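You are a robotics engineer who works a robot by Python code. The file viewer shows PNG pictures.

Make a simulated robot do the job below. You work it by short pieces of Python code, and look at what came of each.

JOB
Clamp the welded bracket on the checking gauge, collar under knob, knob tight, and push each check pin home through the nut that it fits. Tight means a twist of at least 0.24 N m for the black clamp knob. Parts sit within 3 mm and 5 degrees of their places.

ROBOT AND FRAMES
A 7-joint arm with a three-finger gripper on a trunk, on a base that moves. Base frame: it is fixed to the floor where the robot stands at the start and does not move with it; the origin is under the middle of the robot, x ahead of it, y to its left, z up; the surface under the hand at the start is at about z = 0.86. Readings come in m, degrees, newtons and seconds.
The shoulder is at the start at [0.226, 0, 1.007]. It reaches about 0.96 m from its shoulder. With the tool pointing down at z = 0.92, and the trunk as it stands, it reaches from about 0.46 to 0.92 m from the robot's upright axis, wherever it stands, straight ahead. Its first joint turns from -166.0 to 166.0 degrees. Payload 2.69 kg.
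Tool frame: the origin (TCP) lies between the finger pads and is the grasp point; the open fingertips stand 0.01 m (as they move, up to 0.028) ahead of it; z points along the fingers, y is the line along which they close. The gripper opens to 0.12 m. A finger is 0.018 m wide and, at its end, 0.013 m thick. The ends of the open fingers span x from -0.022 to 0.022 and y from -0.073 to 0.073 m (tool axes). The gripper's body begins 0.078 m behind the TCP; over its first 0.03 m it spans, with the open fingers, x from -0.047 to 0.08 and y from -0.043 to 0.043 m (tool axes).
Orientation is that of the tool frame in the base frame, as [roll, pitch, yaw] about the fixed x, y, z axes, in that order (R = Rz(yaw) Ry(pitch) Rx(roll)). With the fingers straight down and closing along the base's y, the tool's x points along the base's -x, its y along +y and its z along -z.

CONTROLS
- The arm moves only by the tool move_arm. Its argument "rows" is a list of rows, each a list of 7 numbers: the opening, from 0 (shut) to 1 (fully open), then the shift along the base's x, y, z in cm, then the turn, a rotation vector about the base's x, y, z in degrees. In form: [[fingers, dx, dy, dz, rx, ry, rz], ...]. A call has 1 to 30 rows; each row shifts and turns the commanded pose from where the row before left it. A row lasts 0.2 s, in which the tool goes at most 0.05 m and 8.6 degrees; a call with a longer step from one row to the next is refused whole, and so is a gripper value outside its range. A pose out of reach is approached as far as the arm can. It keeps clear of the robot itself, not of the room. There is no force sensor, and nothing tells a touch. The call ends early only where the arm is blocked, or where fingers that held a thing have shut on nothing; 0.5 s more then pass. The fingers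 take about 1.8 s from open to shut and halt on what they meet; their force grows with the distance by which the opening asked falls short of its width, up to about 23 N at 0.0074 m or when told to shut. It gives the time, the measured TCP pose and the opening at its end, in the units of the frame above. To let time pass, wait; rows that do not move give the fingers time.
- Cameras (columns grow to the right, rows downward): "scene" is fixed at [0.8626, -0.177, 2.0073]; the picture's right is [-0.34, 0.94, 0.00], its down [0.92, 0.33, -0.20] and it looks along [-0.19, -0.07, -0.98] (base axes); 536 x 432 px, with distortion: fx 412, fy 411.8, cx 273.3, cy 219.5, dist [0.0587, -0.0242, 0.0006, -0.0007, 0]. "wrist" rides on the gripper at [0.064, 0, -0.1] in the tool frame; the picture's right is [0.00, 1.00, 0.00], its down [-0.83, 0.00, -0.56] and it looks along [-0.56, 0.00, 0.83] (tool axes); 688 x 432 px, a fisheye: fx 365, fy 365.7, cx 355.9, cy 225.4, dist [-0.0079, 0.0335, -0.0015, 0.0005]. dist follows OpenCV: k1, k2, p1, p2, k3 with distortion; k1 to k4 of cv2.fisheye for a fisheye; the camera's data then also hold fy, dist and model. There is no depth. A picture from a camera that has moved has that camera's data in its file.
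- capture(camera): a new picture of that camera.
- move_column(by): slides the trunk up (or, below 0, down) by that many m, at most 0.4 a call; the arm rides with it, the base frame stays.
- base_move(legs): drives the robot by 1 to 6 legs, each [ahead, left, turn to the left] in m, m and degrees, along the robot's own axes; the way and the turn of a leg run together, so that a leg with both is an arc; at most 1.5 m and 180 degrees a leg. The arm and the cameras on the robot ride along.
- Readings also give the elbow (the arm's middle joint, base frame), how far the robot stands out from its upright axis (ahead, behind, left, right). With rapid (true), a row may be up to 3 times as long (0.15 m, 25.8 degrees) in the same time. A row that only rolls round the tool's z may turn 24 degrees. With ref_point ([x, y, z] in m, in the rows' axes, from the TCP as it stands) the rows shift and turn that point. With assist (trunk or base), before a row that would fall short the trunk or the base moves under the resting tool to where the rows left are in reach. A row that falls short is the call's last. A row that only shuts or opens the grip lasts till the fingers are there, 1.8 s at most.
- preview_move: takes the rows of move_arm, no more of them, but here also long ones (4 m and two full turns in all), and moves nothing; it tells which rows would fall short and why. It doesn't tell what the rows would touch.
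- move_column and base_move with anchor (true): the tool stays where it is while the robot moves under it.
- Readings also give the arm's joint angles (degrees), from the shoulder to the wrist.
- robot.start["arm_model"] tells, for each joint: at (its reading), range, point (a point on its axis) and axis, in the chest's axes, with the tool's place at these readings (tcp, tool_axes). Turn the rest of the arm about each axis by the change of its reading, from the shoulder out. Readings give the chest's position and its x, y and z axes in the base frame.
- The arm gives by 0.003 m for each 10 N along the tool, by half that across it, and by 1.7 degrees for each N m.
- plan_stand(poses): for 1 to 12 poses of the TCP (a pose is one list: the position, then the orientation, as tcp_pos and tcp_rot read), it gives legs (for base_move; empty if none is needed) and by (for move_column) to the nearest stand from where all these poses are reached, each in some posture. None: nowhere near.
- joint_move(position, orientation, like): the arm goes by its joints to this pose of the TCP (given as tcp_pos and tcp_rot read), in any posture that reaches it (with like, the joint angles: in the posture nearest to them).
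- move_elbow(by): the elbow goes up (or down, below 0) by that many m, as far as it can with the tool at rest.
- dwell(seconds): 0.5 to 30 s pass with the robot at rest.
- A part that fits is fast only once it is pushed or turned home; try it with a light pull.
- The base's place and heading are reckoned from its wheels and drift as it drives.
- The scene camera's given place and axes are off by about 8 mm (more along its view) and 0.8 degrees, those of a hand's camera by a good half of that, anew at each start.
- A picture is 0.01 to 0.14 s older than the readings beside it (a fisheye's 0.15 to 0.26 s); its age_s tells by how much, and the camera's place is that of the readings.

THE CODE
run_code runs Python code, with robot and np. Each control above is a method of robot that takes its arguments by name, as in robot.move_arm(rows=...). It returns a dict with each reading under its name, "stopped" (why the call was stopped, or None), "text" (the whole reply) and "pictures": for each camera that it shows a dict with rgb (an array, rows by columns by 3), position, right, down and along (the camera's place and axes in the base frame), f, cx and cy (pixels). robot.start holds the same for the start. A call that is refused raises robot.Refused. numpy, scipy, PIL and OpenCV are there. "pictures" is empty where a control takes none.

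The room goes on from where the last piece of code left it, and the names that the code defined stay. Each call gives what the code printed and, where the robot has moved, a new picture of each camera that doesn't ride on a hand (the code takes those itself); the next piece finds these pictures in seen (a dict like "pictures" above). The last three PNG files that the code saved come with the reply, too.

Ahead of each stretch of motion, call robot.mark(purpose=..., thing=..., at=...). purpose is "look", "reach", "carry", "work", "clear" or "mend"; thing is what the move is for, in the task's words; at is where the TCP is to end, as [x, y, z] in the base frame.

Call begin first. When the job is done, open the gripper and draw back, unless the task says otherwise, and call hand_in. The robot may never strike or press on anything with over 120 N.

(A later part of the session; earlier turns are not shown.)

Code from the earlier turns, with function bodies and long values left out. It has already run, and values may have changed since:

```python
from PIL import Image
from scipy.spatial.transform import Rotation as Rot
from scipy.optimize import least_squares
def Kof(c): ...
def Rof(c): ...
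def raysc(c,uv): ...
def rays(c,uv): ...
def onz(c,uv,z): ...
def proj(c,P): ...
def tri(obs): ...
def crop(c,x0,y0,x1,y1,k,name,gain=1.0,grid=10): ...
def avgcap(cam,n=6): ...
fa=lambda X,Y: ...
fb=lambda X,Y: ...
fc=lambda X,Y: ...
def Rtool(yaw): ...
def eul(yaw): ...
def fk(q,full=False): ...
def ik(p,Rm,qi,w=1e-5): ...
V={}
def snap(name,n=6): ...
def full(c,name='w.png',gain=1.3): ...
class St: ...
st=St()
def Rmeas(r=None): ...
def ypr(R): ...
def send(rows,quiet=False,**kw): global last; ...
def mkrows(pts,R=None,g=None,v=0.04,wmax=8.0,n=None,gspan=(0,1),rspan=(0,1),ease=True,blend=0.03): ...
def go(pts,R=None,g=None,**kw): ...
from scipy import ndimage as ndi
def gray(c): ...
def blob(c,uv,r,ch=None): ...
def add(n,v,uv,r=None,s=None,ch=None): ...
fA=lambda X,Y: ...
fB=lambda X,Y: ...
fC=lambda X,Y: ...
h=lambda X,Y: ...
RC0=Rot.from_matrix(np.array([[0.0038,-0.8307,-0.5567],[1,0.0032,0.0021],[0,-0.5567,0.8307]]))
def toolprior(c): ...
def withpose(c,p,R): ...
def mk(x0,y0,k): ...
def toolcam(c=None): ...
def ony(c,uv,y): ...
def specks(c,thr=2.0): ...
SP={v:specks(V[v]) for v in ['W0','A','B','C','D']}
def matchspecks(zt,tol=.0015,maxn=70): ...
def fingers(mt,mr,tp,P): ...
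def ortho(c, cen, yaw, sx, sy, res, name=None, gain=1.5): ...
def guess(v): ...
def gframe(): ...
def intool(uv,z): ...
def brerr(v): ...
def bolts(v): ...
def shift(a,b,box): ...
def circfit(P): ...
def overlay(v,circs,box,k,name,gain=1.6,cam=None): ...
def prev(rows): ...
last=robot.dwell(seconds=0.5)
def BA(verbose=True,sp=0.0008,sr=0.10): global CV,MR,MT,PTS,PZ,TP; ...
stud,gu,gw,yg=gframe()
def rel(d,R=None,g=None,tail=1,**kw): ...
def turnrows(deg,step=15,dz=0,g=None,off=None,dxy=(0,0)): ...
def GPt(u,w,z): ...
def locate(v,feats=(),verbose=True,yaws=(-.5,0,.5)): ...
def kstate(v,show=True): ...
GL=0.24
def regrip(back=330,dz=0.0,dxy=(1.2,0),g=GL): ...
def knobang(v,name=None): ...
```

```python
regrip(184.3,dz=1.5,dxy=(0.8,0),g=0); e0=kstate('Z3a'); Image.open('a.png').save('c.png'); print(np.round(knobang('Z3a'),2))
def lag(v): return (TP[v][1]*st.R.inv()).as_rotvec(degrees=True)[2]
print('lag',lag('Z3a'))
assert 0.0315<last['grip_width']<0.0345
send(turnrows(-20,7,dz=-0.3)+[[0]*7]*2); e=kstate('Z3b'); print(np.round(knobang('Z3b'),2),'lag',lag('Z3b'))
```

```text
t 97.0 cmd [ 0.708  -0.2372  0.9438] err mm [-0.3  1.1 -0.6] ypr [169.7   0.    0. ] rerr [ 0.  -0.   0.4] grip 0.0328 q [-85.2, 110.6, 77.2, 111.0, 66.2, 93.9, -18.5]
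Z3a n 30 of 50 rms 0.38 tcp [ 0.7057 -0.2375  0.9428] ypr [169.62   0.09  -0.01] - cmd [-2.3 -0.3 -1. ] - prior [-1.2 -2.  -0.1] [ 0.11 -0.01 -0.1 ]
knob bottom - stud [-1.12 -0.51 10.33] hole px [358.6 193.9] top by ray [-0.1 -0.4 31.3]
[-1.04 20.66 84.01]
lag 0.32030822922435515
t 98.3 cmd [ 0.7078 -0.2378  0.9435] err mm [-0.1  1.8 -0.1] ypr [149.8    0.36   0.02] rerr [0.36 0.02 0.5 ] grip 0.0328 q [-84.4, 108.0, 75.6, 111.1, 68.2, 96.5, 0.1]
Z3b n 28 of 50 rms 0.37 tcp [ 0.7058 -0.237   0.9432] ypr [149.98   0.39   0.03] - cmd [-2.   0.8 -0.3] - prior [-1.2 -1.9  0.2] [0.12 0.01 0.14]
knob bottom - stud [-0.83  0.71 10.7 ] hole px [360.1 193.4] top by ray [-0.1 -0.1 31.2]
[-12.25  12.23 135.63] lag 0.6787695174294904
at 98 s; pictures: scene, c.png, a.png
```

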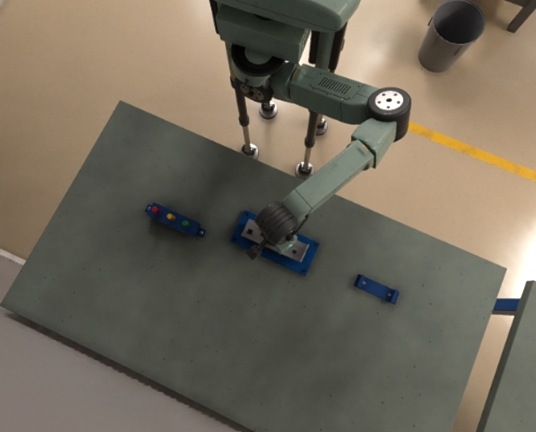

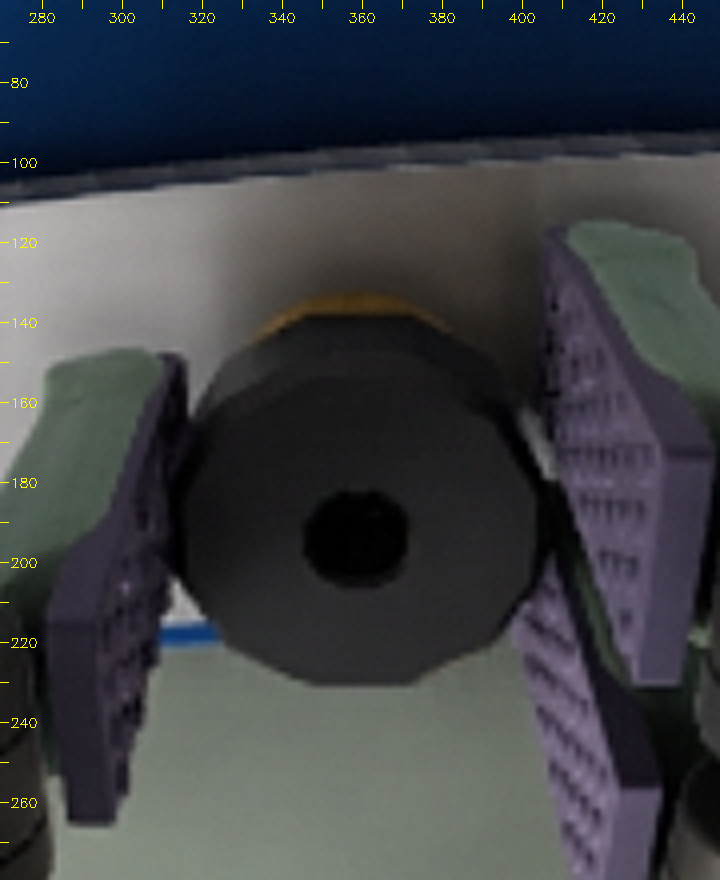

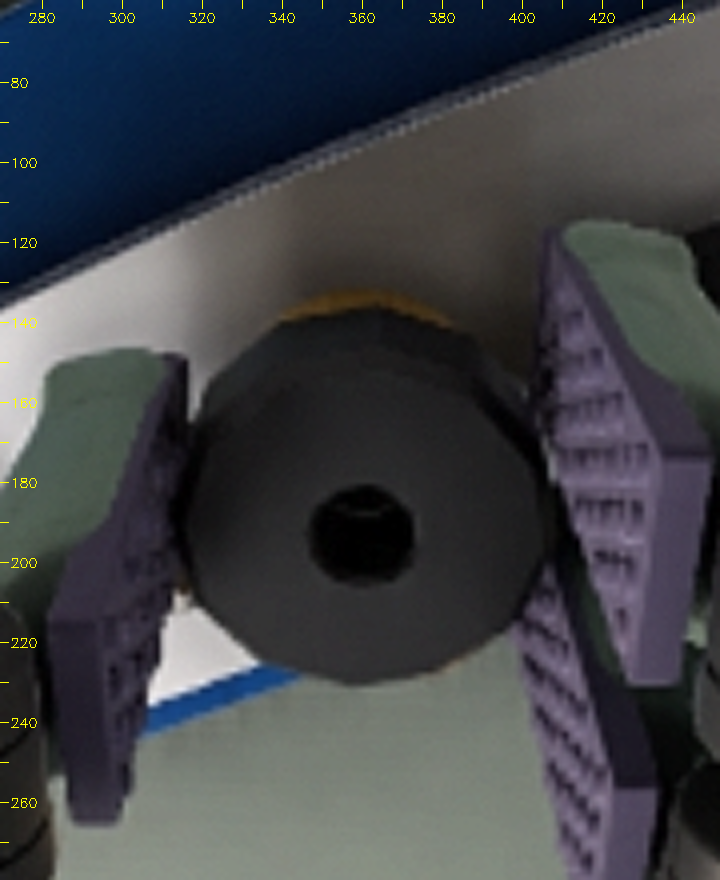

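```python
send(turnrows(-28,10)+[[0]*7]); e=kstate('Z3c'); print(np.round(knobang('Z3c'),2),'lag',lag('Z3c'))
```

```text
t 99.5 cmd [ 0.7071 -0.2385  0.9435] err mm [0.1 0.2 0.2] ypr [121.4    0.1   -0.17] rerr [ 0.1  -0.17  0.1 ] grip 0.033 q [-83.5, 104.4, 73.1, 111.2, 70.4, 99.8, 27.1]
Z3c n 32 of 51 rms 0.35 tcp [ 0.7062 -0.2388  0.944 ] ypr [124.48  -0.03  -0.06] - cmd [-1.  -0.4  0.5] - prior [-0.9 -1.8  0.2] [-0.07  0.12  3.12]
knob bottom - stud [ 0.15 -0.72 11.53] hole px [359.2 196.6] top by ray [-0.2 -0.1 31.4]
[ -6.4   10.88 257.15] lag 3.176780917892098
at 99 s; pictures: scene, a.png
```

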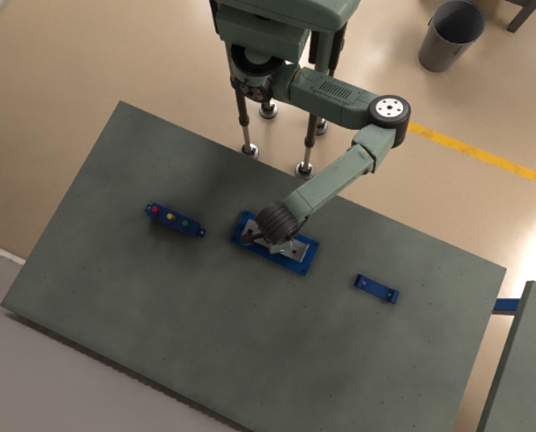

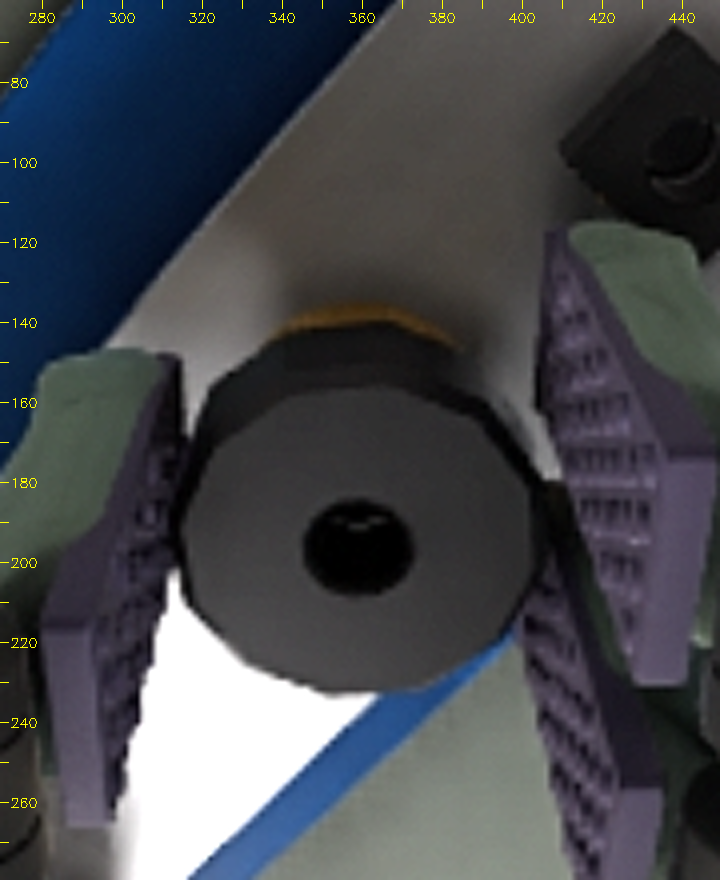

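```python
last=robot.dwell(seconds=0.5); print(last['tcp_rot'],last['joint angles'])
e=kstate('Z3d'); print(np.round(knobang('Z3d'),2),'lag',lag('Z3d'))
for v in ('Y2','Y6','Y8','Y9','Z0a','Z1a','Z2a','Z2b','Z3a','Z3b','Z3c','Z3d'):
    c=V[v]; Rj=Rot.from_matrix(fk(c['q'])[1])
    print(v,'vis',ypr(TP[v][1])[0].round(2),'tcp',ypr(Rot.from_euler('xyz',c['rot'],degrees=True))[0].round(2),'cam',ypr(Rot.from_matrix(Rof(c))*RC0.inv())[0].round(2),'fk',ypr(Rj)[0].round(2))
```

```text
[-179.8, 0.0, -58.7] [-83.5, 104.4, 73.1, 111.2, 70.4, 99.8, 27.2]
Z3d n 31 of 54 rms 0.32 tcp [ 0.7061 -0.2382  0.9439] ypr [121.24   0.15  -0.24] - cmd [-1.1  0.2  0.4] - prior [-1.  -1.2  0.1] [ 0.1  -0.05 -0.02]
knob bottom - stud [ 0.25  0.04 11.42] hole px [360.1 195.1] top by ray [-0.1 -0.  31.2]
[-11.3   12.55 236.54] lag -0.055503322168150966
Y2 vis -55.04 tcp -55.1 cam -54.97 fk -55.1
Y6 vis -74.7 tcp -74.8 cam -74.67 fk -74.72
Y8 vis -74.69 tcp -74.8 cam -74.63 fk -74.81
Y9 vis -14.93 tcp -15.1 cam -15.01 fk -15.18
Z0a vis -44.87 tcp -44.8 cam -44.77 fk -45.02
Z1a vis -44.91 tcp -44.9 cam -44.92 fk -44.97
Z2a vis -44.68 tcp -44.8 cam -44.67 fk -44.76
Z2b vis -14.79 tcp -14.7 cam -14.76 fk -14.71
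Z3a vis 169.62 tcp 169.7 cam 169.73 fk 169.54
Z3b vis 149.98 tcp 149.8 cam 149.87 fk 149.7
Z3c vis 124.48 tcp 121.4 cam 121.31 fk 121.34
Z3d vis 121.24 tcp 121.3 cam 121.23 fk 121.24
at 100 s; pictures: scene, a.png
```

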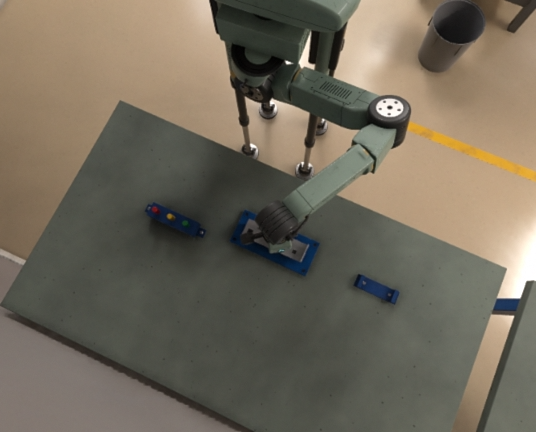

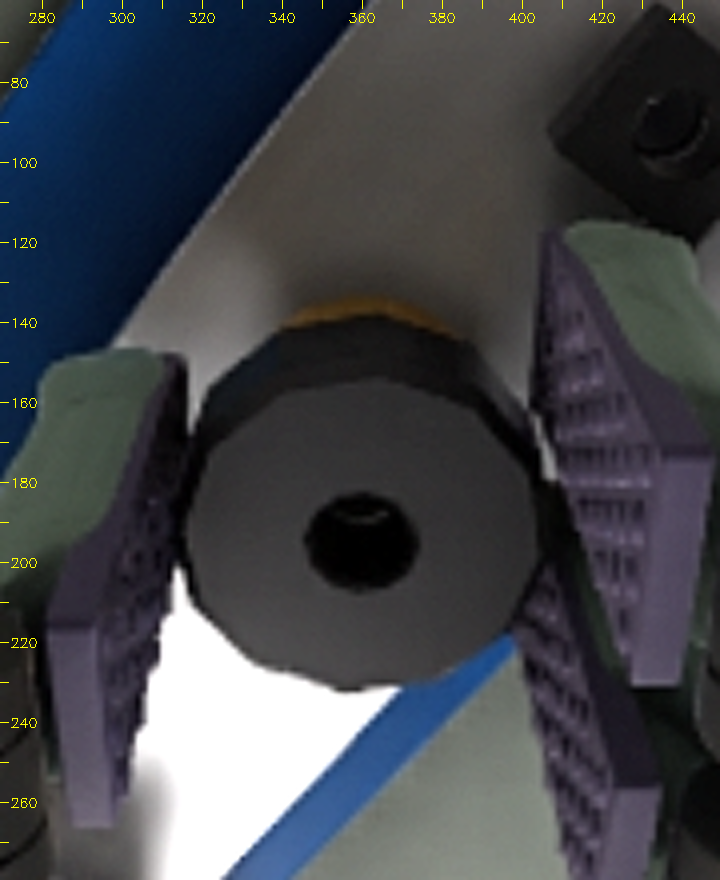

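```python
for k in range(4):
    send(turnrows(-3,2)+[[0]*7]*2); v='Z4%d'%k; e=kstate(v); print(np.round(knobang(v),2),'LAG',lag(v))
    if lag(v)>0.8: break
```

```text
t 100.8 cmd [ 0.7071 -0.2385  0.9435] err mm [0.1 0.5 1.7] ypr [118.8    0.22   0.01] rerr [0.22 0.01 0.5 ] grip 0.0329 q [-83.3, 104.2, 73.0, 111.1, 70.6, 100.3, 29.7]
Z40 n 35 of 54 rms 0.3 tcp [ 0.7059 -0.2377  0.944 ] ypr [118.8    0.28  -0.02] - cmd [-1.2  0.8  0.5] - prior [-1.3 -0.1 -0.2] [ 0.06 -0.02  0.01]
knob bottom - stud [-0.01  0.72 11.53] hole px [360.7 193.5] top by ray [-0.1 -0.1 31.3]
[-11.82  10.61 137.06] LAG 0.49917162903828594
t 101.7 cmd [ 0.707  -0.2386  0.9435] err mm [0.3 0.2 1.8] ypr [115.9    0.31  -0.18] rerr [ 0.31 -0.18  0.6 ] grip 0.0331 q [-83.2, 103.8, 72.8, 111.3, 70.9, 100.5, 32.3]
Z41 n 39 of 55 rms 0.36 tcp [ 0.706 -0.238  0.944] ypr [115.92   0.3   -0.23] - cmd [-1.   0.6  0.5] - prior [-1.  -0.1 -0.2] [ 0.04 -0.02  0.  ]
knob bottom - stud [ 0.33  0.45 11.51] hole px [360.5 194.4] top by ray [-0.  -0.  31.3]
[14.39 11.53 54.54] LAG 0.6208972214005566
t 102.6 cmd [ 0.7069 -0.2386  0.9435] err mm [0.3 0.3 1.8] ypr [112.7    0.17  -0.15] rerr [ 0.17 -0.15  0.4 ] grip 0.0326 q [-84.2, 106.4, 74.4, 111.2, 69.0, 97.8, 36.6]
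Z42 n 38 of 57 rms 0.26 tcp [ 0.7059 -0.2379  0.9441] ypr [112.75  -0.02  -0.26] - cmd [-1.   0.7  0.6] - prior [-1.2 -0.6 -0.5] [-0.1  -0.1   0.05]
knob bottom - stud [ 0.36  0.38 11.59] hole px [360.5 194.1] top by ray [ 0.   0.  31.3]
[11.5  11.25 69.75] LAG 0.44813106300928907
t 103.5 cmd [ 0.7068 -0.2386  0.9435] err mm [0.4 0.1 1.8] ypr [109.9    0.28   0.1 ] rerr [0.28 0.1  0.6 ] grip 0.0326 q [-83.8, 106.2, 74.3, 111.1, 69.3, 98.4, 39.3]
Z43 n 34 of 50 rms 0.22 tcp [ 0.7059 -0.2381  0.9441] ypr [109.78   0.21  -0.03] - cmd [-0.9  0.6  0.6] - prior [-1.1 -0.6 -0.8] [-0.06 -0.07 -0.06]
knob bottom - stud [ 0.32  0.4  11.57] hole px [360.5 194.5] top by ray [ 0.   0.  31.4]
[ 7.85 11.93 70.46] LAG 0.47976682126191744
at 104 s; pictures: scene, a.png
```

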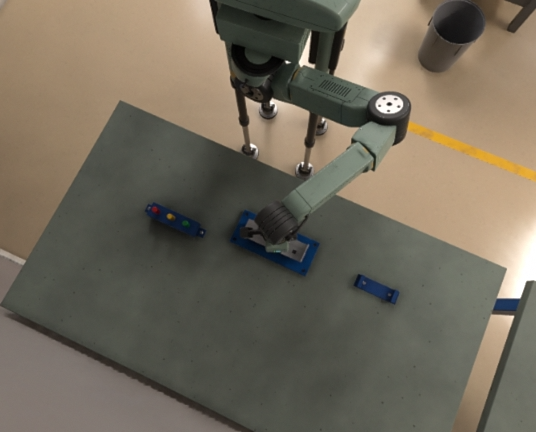

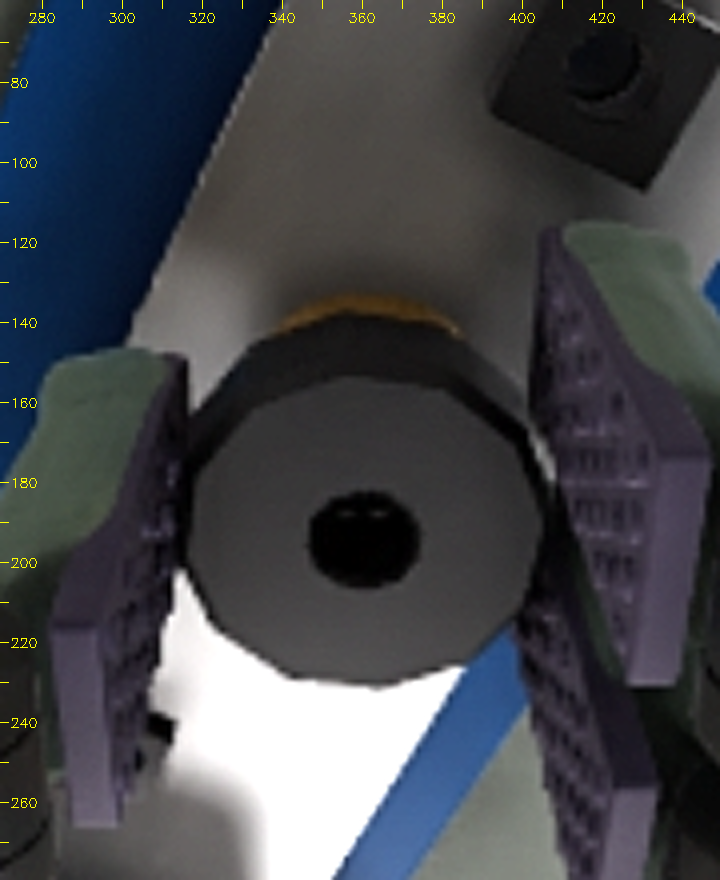

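```python
for k,a in ((4,-9),(5,-3)):
    send(turnrows(a,2.5)+[[0]*7]*2); v='Z4%d'%k; e=kstate(v); print(np.round(knobang(v),2),'LAG',lag(v))
```

```text
t 105.0 cmd [ 0.7065 -0.2387  0.9435] err mm [1.3 0.2 1.1] ypr [101.     0.33  -0.14] rerr [ 0.33 -0.14  0.7 ] grip 0.0326 q [-83.7, 105.1, 73.5, 111.4, 70.0, 99.3, 47.6]
Z44 n 37 of 49 rms 0.3 tcp [ 0.7052 -0.2383  0.9443] ypr [101.06   0.23  -0.21] - cmd [-1.3  0.4  0.8] - prior [-1.8 -0.2 -0.3] [-0.06 -0.05  0.02]
knob bottom - stud [ 0.04  0.29 11.77] hole px [359.4 194.2] top by ray [ 0.   0.  31.5]
[-0.06 11.12 19.76] LAG 0.7647334313719613
t 105.9 cmd [ 0.7064 -0.2387  0.9435] err mm [1.3 0.3 1.2] ypr [98.2   0.11 -0.08] rerr [ 0.11 -0.09  0.9 ] grip 0.0333 q [-83.7, 104.6, 73.2, 111.3, 70.1, 99.7, 50.4]
Z45 n 36 of 45 rms 0.18 tcp [ 0.7052 -0.238   0.9442] ypr [98.37 -0.02 -0.15] - cmd [-1.2  0.7  0.7] - prior [-1.8 -0.4 -0.3] [-0.05 -0.05  0.14]
knob bottom - stud [ 0.02  0.41 11.74] hole px [359.4 193.9] top by ray [ 0.1  0.  31.6]
[-3.4  11.77 26.8 ] LAG 1.073804458583534
at 106 s; pictures: scene, a.png
```

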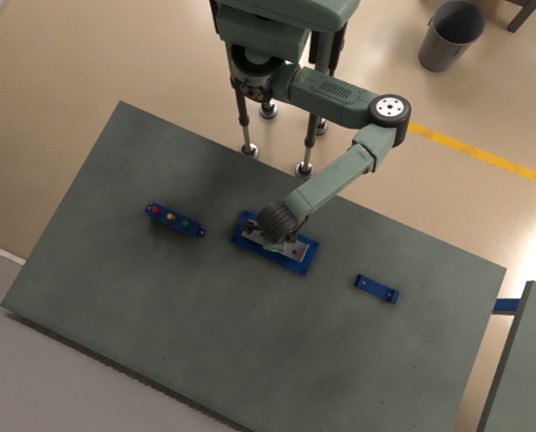

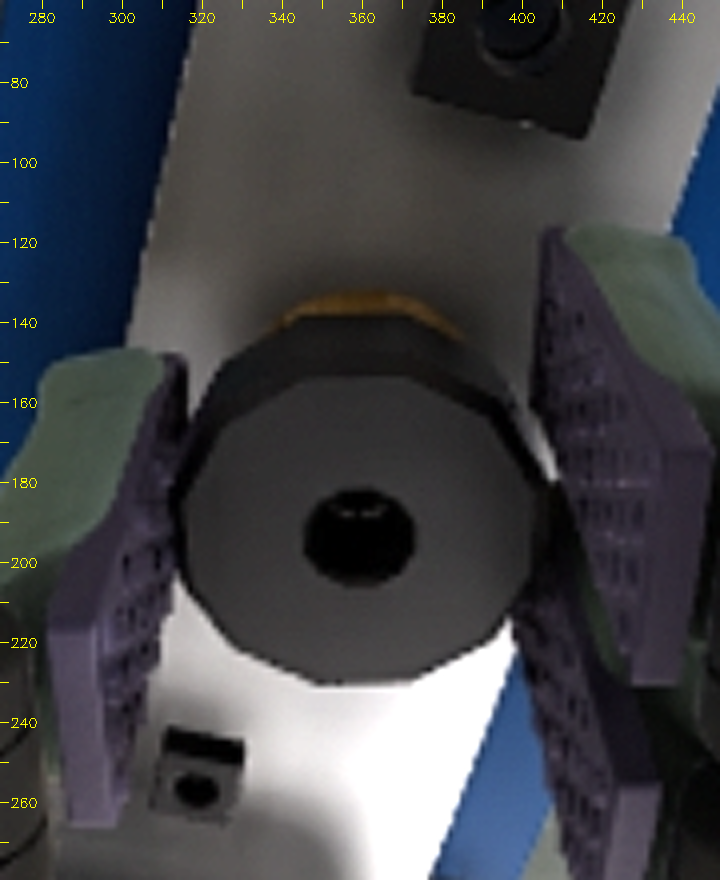

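```python
robot.mark(purpose='clear',thing='black clamp knob',at=[0.706,-0.238,0.944])
send([[0.39,0,0,0,0,0,0]]); e=kstate('Z5',False); print(np.round(knobang('Z5'),2),'LAG after release',lag('Z5'))
pg=tri([(CV['A'],mk(50,65,6)(1187,741)),(CV['S0'],mk(50,150,9)(1214,657)),(CV['B'],h(157,165))]); print(pg); pg=pg[0]
py=tri([(CV['A'],mk(50,65,6)(929,722)),(CV['S0'],mk(50,150,9)(1077,596)),(CV['B'],h(70,110))]); print(py); py=py[0]
robot.mark(purpose='reach',thing='green check pin',at=[float(pg[0]),float(pg[1]),0.935])
def got(pts,R=None,g=None,tail=1,**kw):
    rows=mkrows(pts,R,g,**kw); return send(rows+[[rows[-1][0],0,0,0,0,0,0]]*tail)
got([[st.p[0],st.p[1],0.99],[pg[0],pg[1]-.002,0.99],[pg[0],pg[1]-.002,0.966]],Rtool(84.8),0.28,v=0.04,gspan=(.3,.7))
c=snap('PG0'); SP['PG0']=locate('PG0'); full(c,'b.png'); crop(c,290,0,430,290,4,'a.png',1.6)
```

```text
t 106.7 cmd [ 0.7064 -0.2387  0.9435] err mm [-1.1 -1.3  2.2] ypr [97.4   0.11 -0.09] rerr [ 0.11 -0.09  0.1 ] grip 0.0469 q [-83.6, 104.6, 73.1, 111.5, 70.1, 99.7, 50.8]
Z5 n 36 of 48 rms 0.17 tcp [ 0.7045 -0.2398  0.9444] ypr [97.55  0.11 -0.17] - cmd [-1.9 -1.1  0.9] - prior [-1.1 -0.4  0. ] [ 0.01 -0.06  0.06]
knob bottom - stud [-0.58 -1.31 11.86] hole px [356.6 197.8] top by ray [ 0.2  0.  31.5]
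[-5.33 12.88 39.63] LAG after release 0.24965460798929667
(array([ 0.743 , -0.4856,  0.9242]), [0.3207061504555222, 0.05277028575395096, 0.5411015223833839])
(array([ 0.7392, -0.5312,  0.9232]), [0.4193647951892817, 0.11512824768646279, 0.20479451920858027])
t 109.5 cmd [ 0.743  -0.4876  0.966 ] err mm [-1.3 -0.2  0.9] ypr [84.9   0.14  0.39] rerr [0.14 0.39 0.1 ] grip 0.0337 q [-50.6, 110.6, 74.1, 109.4, 65.0, 97.4, 31.9]
PG0 n 29 of 46 rms 0.31 tcp [ 0.7402 -0.4883  0.966 ] ypr [84.86  0.13  0.23] - cmd [-2.8 -0.7 -0. ] - prior [-0.6 -1.  -0.6] [ 0.05 -0.16 -0.08]
at 109 s; pictures: scene, b.png, a.png
```

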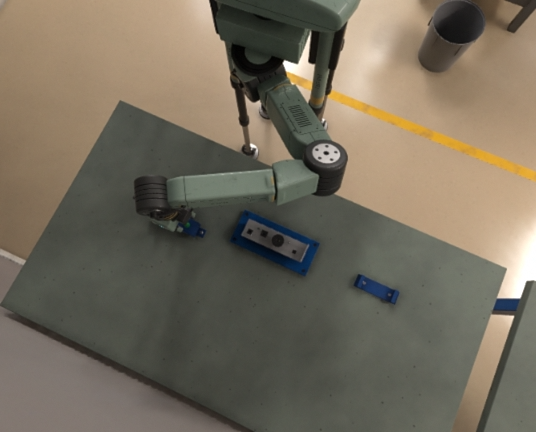

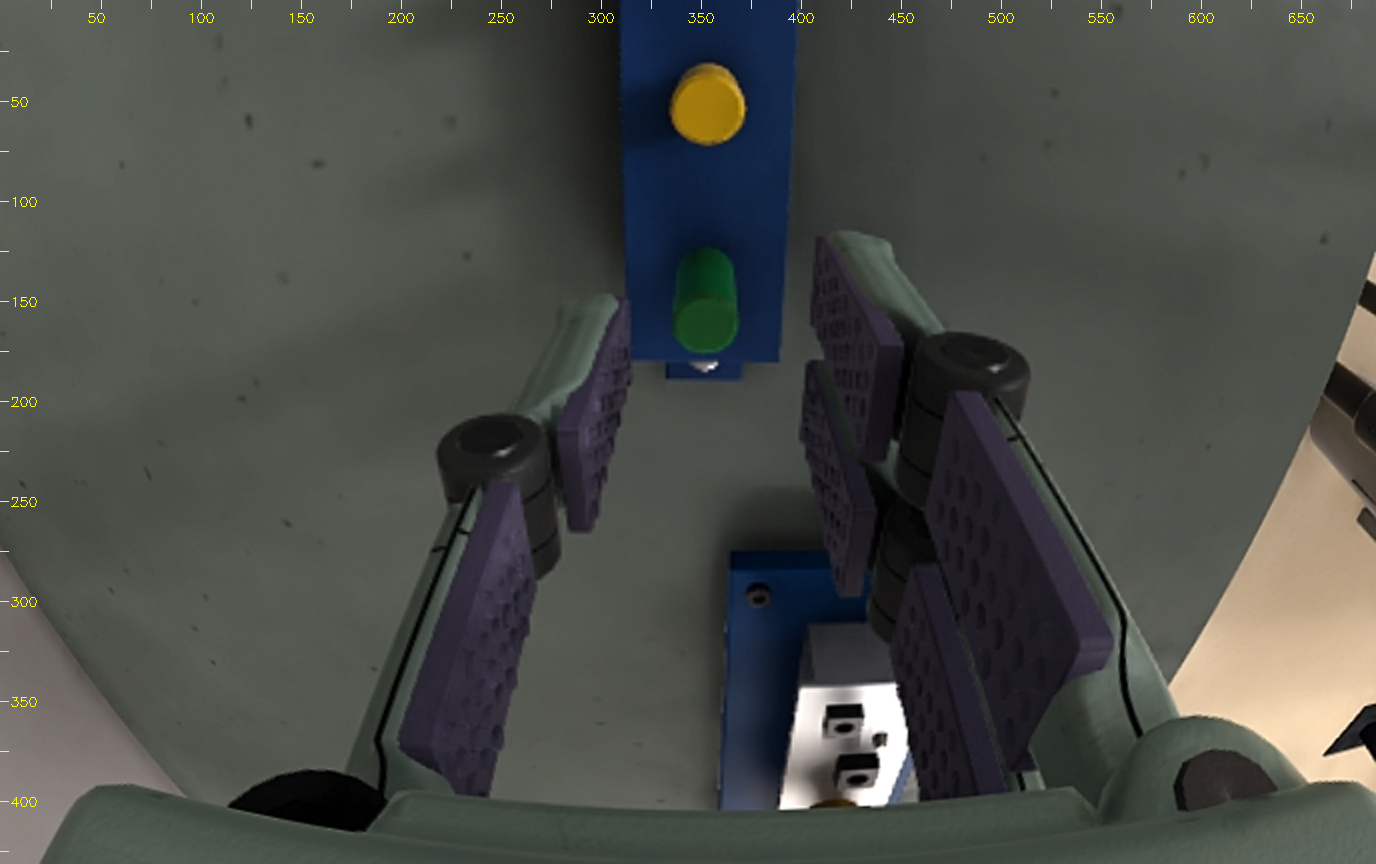

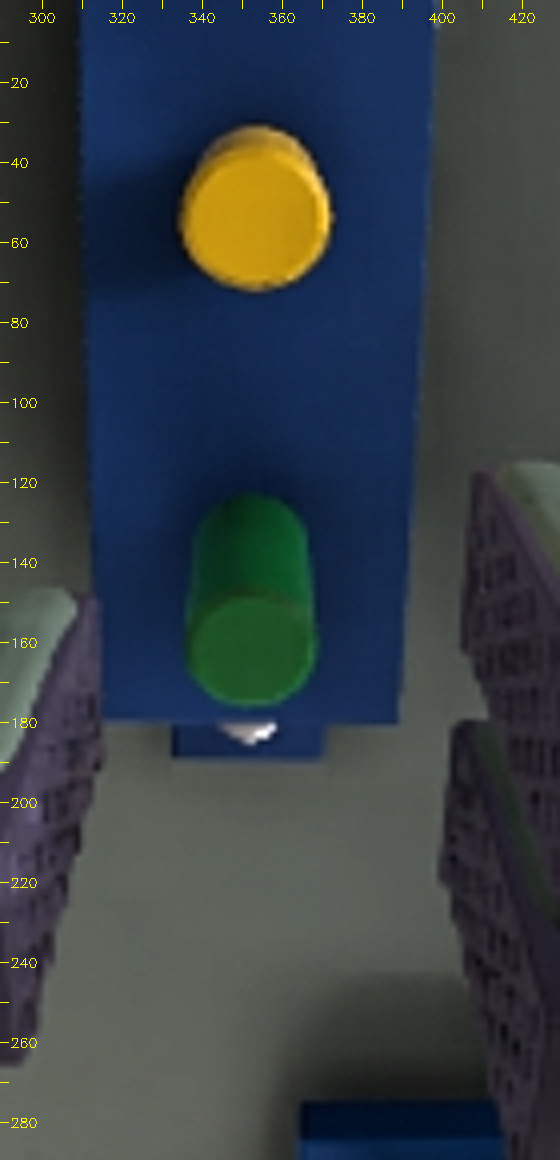

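```python
pg=tri([(CV['A'],mk(50,65,6)(1187,741)),(CV['PG0'],(352.5,161.4)),(CV['B'],h(157,165))]); print(pg); pg=pg[0]
py=tri([(CV['A'],mk(50,65,6)(929,722)),(CV['PG0'],(353.5,53.8)),(CV['B'],h(70,110))]); print(py); py=py[0]
zp=0.9238
pg=onz(CV['PG0'],(352.5,161.4),zp)[0]; py=onz(CV['PG0'],(353.5,53.8),zp)[0]; print(pg,py)
for z in (.892,.894,.896,.898): print(z,proj(CV['PG0'],np.r_[pg[:2],z]-.007*gu))
VC=np.array([-0.0014,0.0004,0.011])
p,R=TP['PG0']; d=pg-R.apply(VC)-p; print(d)
got([st.p+[d[0],d[1],d[2]*.4],st.p+d],None,0.22,v=0.015)
c=snap('PG1'); locate('PG1'); p,R=TP['PG1']; print(R.inv().apply(pg-p)*1000); crop(c,290,100,430,270,6,'a.png',1.8)
```

```text
(array([ 0.7432, -0.4858,  0.9237]), [0.17551861674690503, 0.7202822356330023, 0.6202558048901108])
(array([ 0.739 , -0.531 ,  0.9236]), [0.3804554301760136, 0.35510880118026833, 0.4162729923739821])
[ 0.7429 -0.486   0.9238] [ 0.7389 -0.5309  0.9238]
0.892 [[352.815  122.5516]]
0.894 [[352.8071 123.7946]]
0.896 [[352.7989 125.0643]]
0.898 [[352.7907 126.3613]]
[ 0.003   0.0009 -0.0312]
t 110.6 cmd [ 0.746  -0.4867  0.9348] err mm [-0.9 -0.7  0.2] ypr [84.9   0.14  0.39] rerr [0.14 0.39 0.1 ] grip 0.027 q [-50.7, 108.4, 77.1, 111.3, 68.0, 94.9, 31.5]
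PG1 n 36 of 45 rms 0.27 tcp [ 0.7441 -0.4868  0.9348] ypr [84.88  0.13  0.22] - cmd [-1.9 -0.2 -0. ] - prior [0.1 0.2 0.3] [ 0.03 -0.09 -0.08]
[-0.7306  1.2433 11.0191]
at 111 s; pictures: scene, a.png
```

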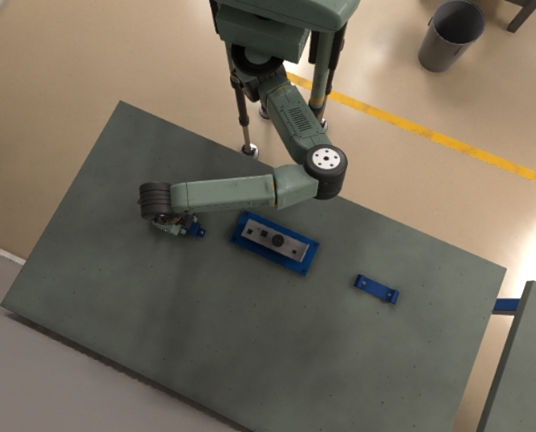

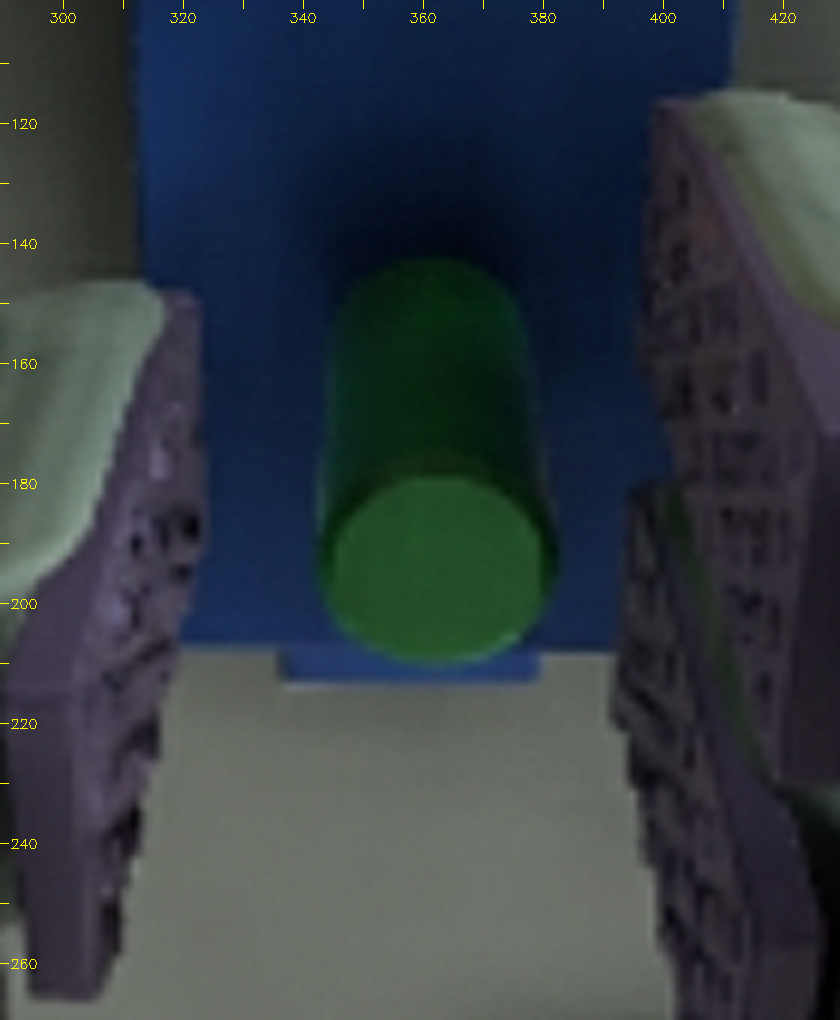

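```python
send([[0.17,-0.06,-0.03,0,0,0,0],[0]*7])
c=snap('PG2'); locate('PG2'); crop(c,290,100,430,270,6,'b.png',1.8)
assert 0.009<last['grip_width']<0.015
robot.mark(purpose='carry',thing='green check pin',at=[float(st.p[0]),float(st.p[1]),0.99])
got([st.p+[0,0,0.055]],v=0.015)
c=snap('PG3',10); locate('PG3'); crop(c,320,90,400,220,9,'a.png',1.8)
```

```text
t 111.8 cmd [ 0.7454 -0.487   0.9348] err mm [-0.1 -0.2 -0.1] ypr [84.9   0.13  0.29] rerr [0.13 0.29 0.1 ] grip 0.0133 q [-50.7, 108.4, 77.1, 111.3, 68.0, 94.9, 31.5]
PG2 n 41 of 49 rms 0.27 tcp [ 0.7442 -0.4867  0.9341] ypr [84.89  0.13  0.2 ] - cmd [-1.2  0.2 -0.7] - prior [-0.   0.1 -0. ] [ 0.04 -0.06 -0.08]
t 113.1 cmd [ 0.7454 -0.487   0.9898] err mm [-0.2 -1.   1. ] ypr [84.9   0.13  0.29] rerr [0.13 0.29 0.1 ] grip 0.0125 q [-50.0, 112.1, 72.3, 106.4, 63.4, 99.6, 33.0]
PG3 n 45 of 53 rms 0.23 tcp [ 0.745  -0.4876  0.986 ] ypr [84.88  0.14  0.12] - cmd [-0.4 -0.7 -3.9] - prior [-0.1 -0.5 -4.6] [ 0.06 -0.14 -0.06]
at 113 s; pictures: scene, b.png, a.png
```

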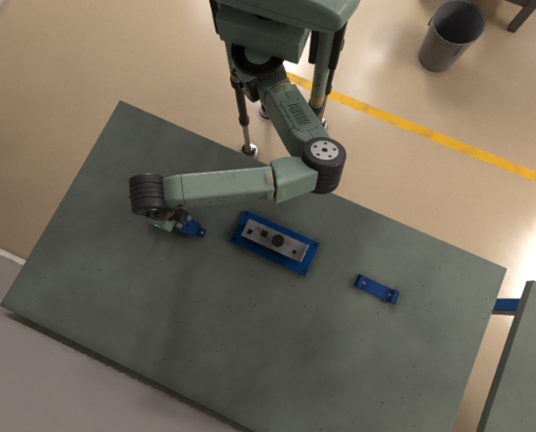

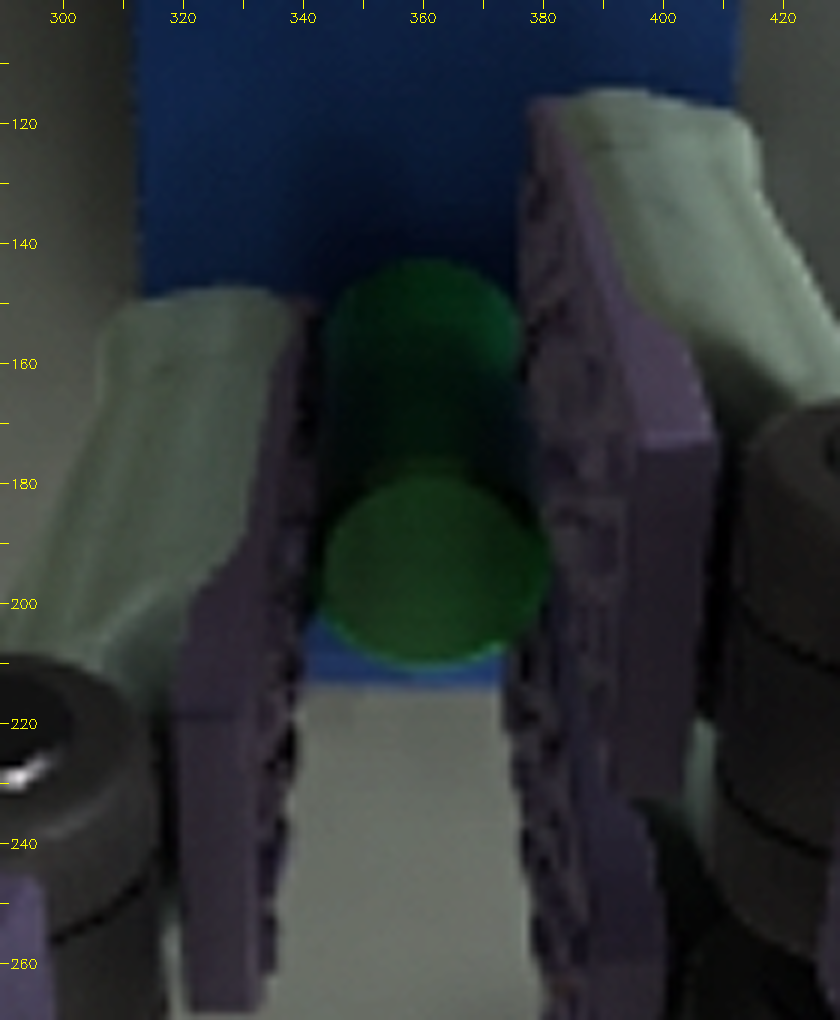

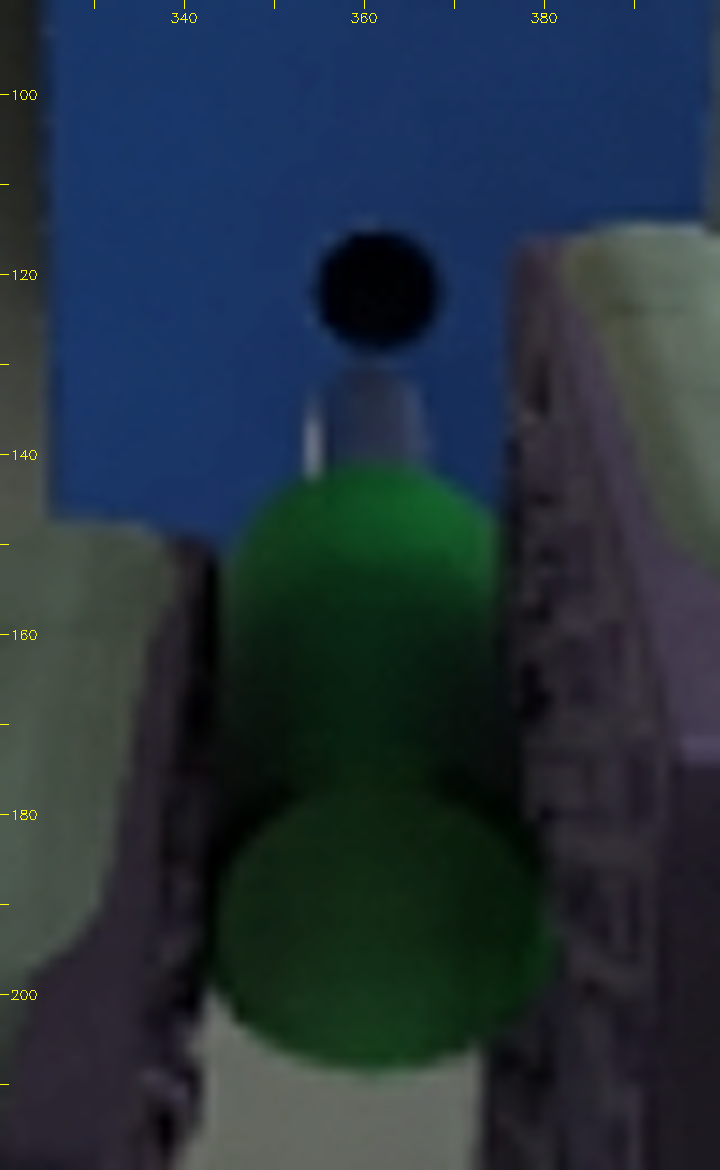

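```python
NM=GPt(-80.5,7,9.4); NL=GPt(-43.25,-4,11); NS=GPt(50.3,7,8)
robot.mark(purpose='carry',thing='green check pin',at=[float(NM[0]),float(NM[1]),0.988])
got([[st.p[0]-.01,st.p[1]+.04,1.005],[NM[0],NM[1]-.001,1.005],[NM[0],NM[1]-.001,0.988]],Rtool(84.8),v=0.035,tail=2)
c=snap('PG4',10); locate('PG4'); crop(c,320,90,400,220,9,'a.png',1.8); full(c,'b.png')
```

```text
t 115.2 cmd [ 0.7047 -0.3184  0.988 ] err mm [-0.   0.3  0.5] ypr [84.9   0.13  0.29] rerr [0.13 0.29 0.1 ] grip 0.0125 q [-75.7, 107.9, 67.4, 112.8, 64.2, 102.9, 51.5]
PG4 n 39 of 46 rms 0.22 tcp [ 0.703  -0.3186  0.9888] ypr [84.86  0.14  0.18] - cmd [-1.7 -0.3  0.8] - prior [-1.2 -0.3  0.4] [ 0.05 -0.07 -0.08]
at 115 s; pictures: scene, a.png, b.png
```

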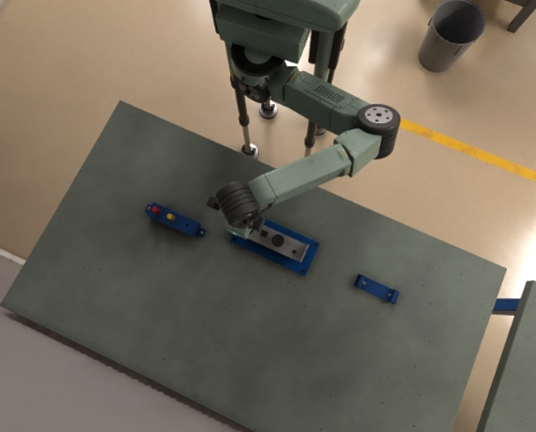

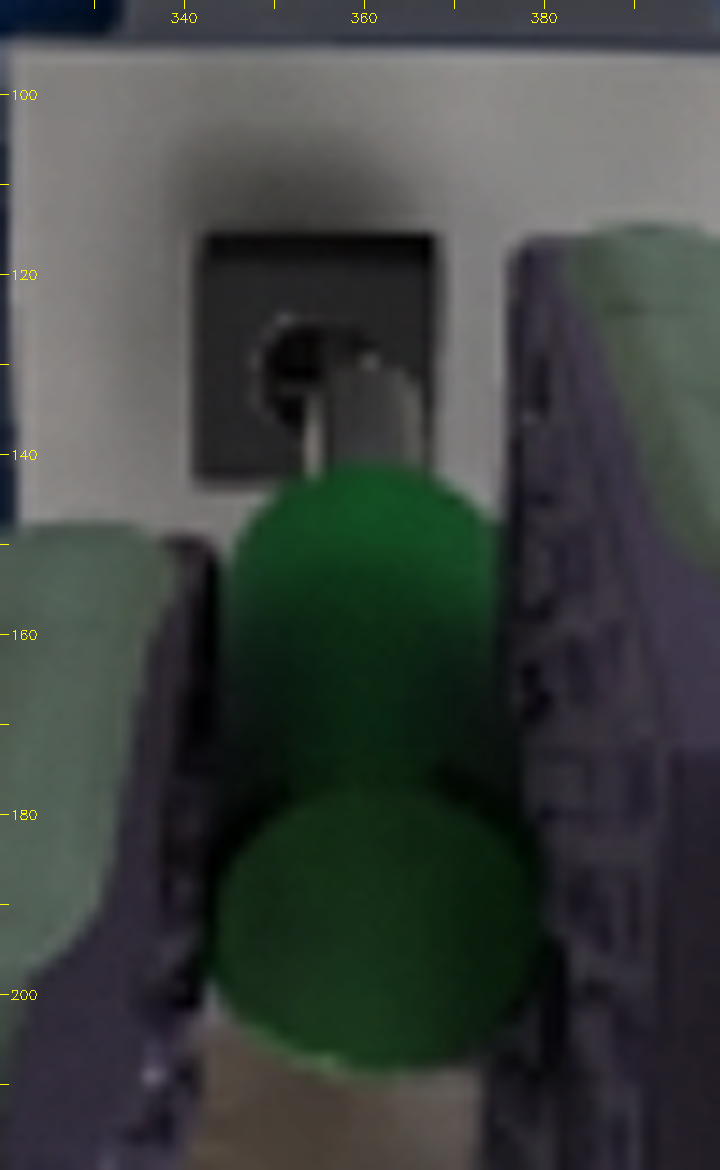

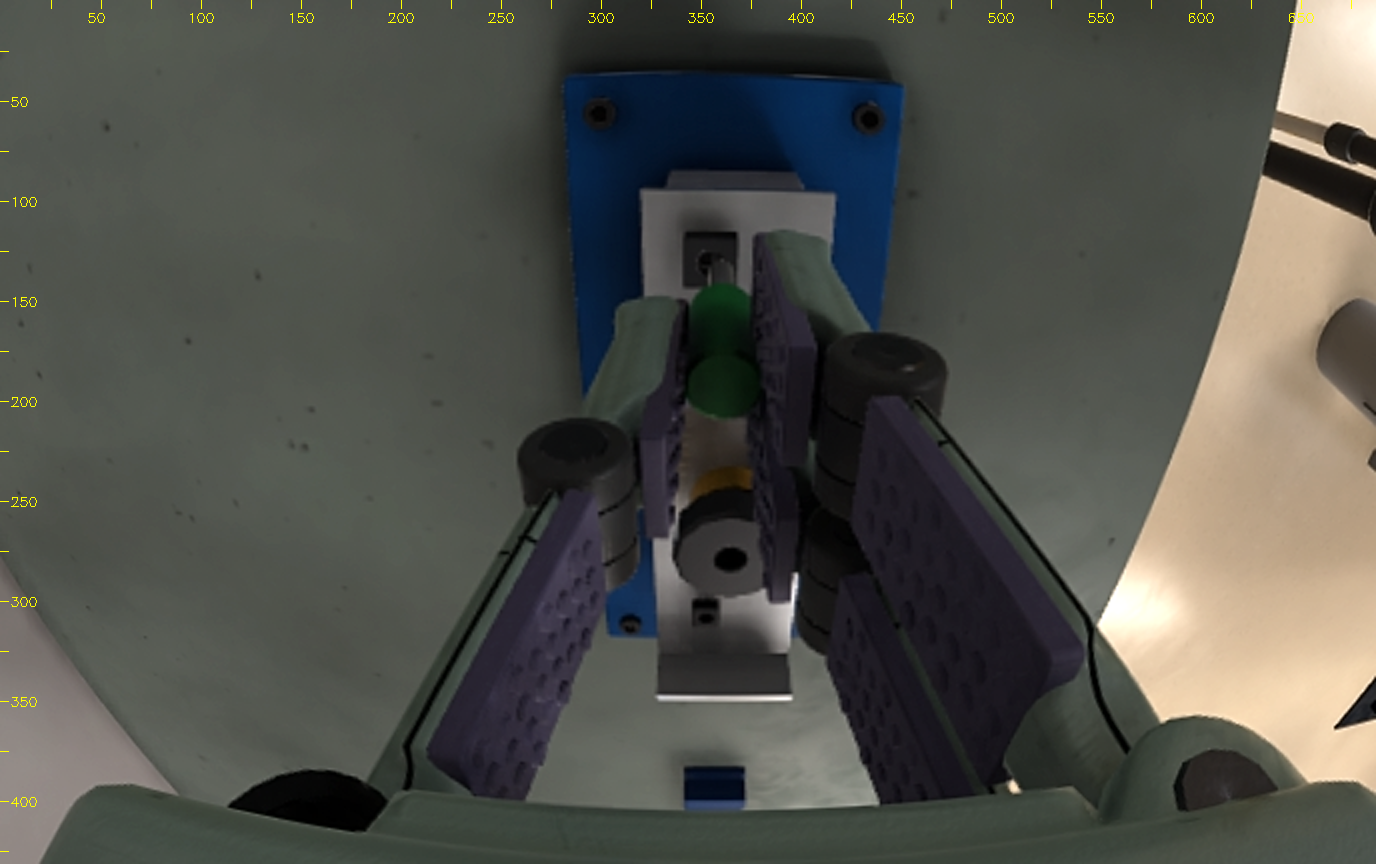

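```python
def pinaxis(top_uv,shank_uv,ztop):
    t=intool([top_uv],ztop)[0]
    tc=toolcam(); d=rays(tc,shank_uv)[0]; o=tc['position']; s_=o+d*(t[0]-o[0])/d[0]
    print('top',t*1000,'shank',s_*1000); return t,s_
t_,s_=pinaxis((361.2,192.7),(360.2,138),TP['PG2'][0][2]-zp)
tipT=np.array([t_[0],s_[1],0.069])
def pinerr(v,N_):
    p,R=TP[v]; e=(p+R.apply(tipT)-N_)*1000; print('tip - nut',e.round(2)); return e
print((onz(CV['PG4'],(354.6,131.2),NM[2])[0]-NM)*1000)
e=pinerr('PG4',NM); p,R=TP['PG4']
overlay('PG4',[(NM,.0034,(255,0,0)),(p+R.apply(tipT),.0025,(0,255,255)),(p+R.apply(t_),.0063,(0,255,255)),(p+R.apply(t_+[0,0,.03]),.007,(0,255,255))]+[(NM+.0068*(a*gu+b*gw),.0001,(255,0,0)) for a in (-1,1) for b in (-1,1)],(320,100,400,220),9,'a.png',2.2)
```

```text
top [-0.1241  0.5418 10.3481] shank [-0.1241  0.8485 64.4959]
[0.0114 0.3861 0.    ]
tip - nut [-2.74 -0.91  9.73]
at 115 s; pictures: a.png
```

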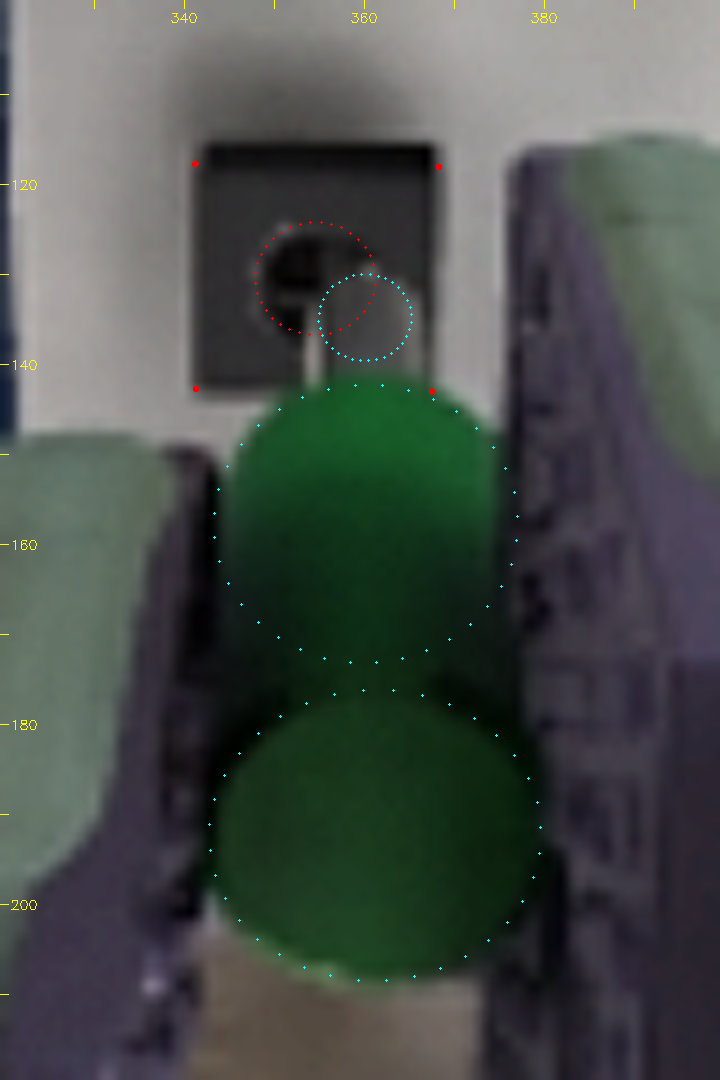

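```python
tipT[0]+=0.0002; NM=NM+[0,.0002,0]
rel([2.1,1.2,-7.5],n=2,tail=2)
c=snap('PG5',8); locate('PG5'); e=pinerr('PG5',NM); crop(c,320,100,400,180,10,'a.png',2.2)
```

```text
t 116.1 cmd [ 0.7068 -0.3172  0.9805] err mm [ 0.4 -1.3  1.3] ypr [84.9   0.13  0.29] rerr [0.13 0.29 0.1 ] grip 0.0125 q [-75.5, 107.2, 68.3, 113.1, 65.1, 102.3, 51.6]
PG5 n 40 of 53 rms 0.2 tcp [ 0.7058 -0.3175  0.98  ] ypr [84.9   0.02  0.18] - cmd [-1.  -0.4 -0.5] - prior [-1.   0.1 -1.2] [-0.06 -0.08 -0.01]
tip - nut [ 0.01 -0.34  0.91]
at 116 s; pictures: scene, a.png
```

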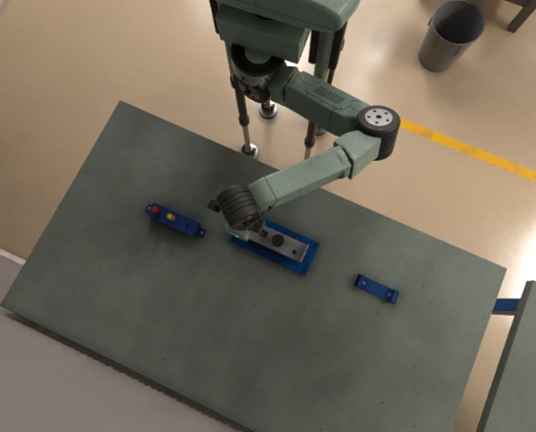

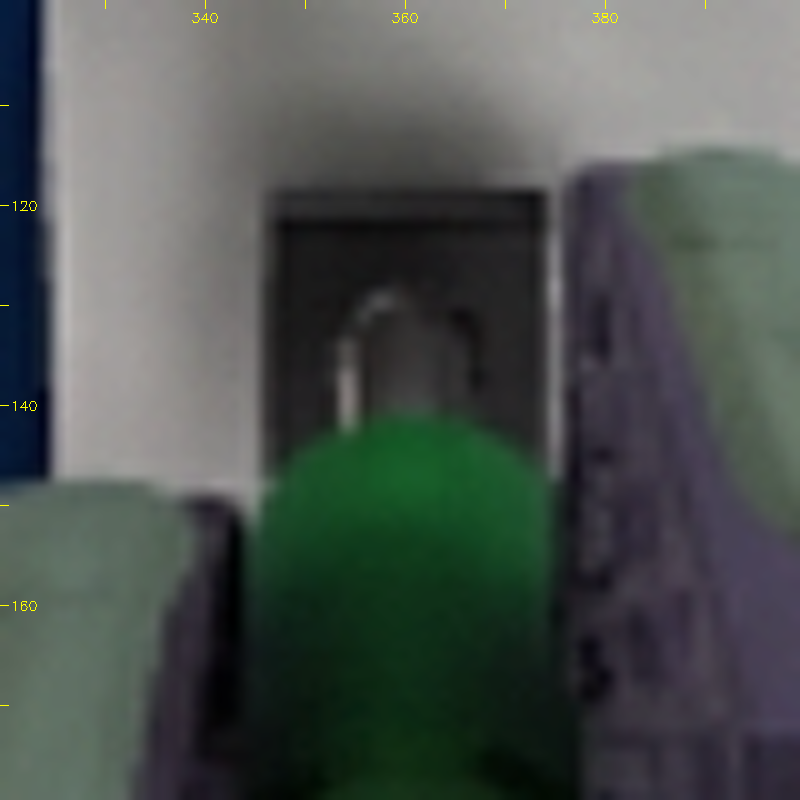

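```python
robot.mark(purpose='work',thing='green check pin',at=[0.7058,-0.3173,0.951])
send([[0,-0.02,0.025,-0.15,0,0,0],[0,0,0,-0.3,0,0,0],[0,0,0,-0.3,0,0,0],[0,0,0,-0.25,0,0,0],[0]*7])
c=snap('PG6',8); locate('PG6'); e=pinerr('PG6',NM); crop(c,320,100,400,230,8,'a.png',2.2); print(shift(V['PG5'],c,(345,170,378,215)))
```

```text
t 117.2 cmd [ 0.7066 -0.3169  0.9705] err mm [-0.5 -1.5  0.3] ypr [85.  0.  0.] rerr [ 0.  -0.   0.2] grip 0.0125 q [-75.9, 106.4, 69.1, 114.1, 66.0, 101.4, 51.4]
PG6 n 34 of 42 rms 0.18 tcp [ 0.7058 -0.3175  0.9727] ypr [84.92  0.07  0.04] - cmd [-0.9 -0.6  2.2] - prior [0.  0.4 1.8] [ 0.11  0.01 -0.08]
tip - nut [ 0.14 -0.26 -6.43]
(array([-0.1 ,  0.22], dtype=float32), 0.98)
at 117 s; pictures: scene, a.png
```

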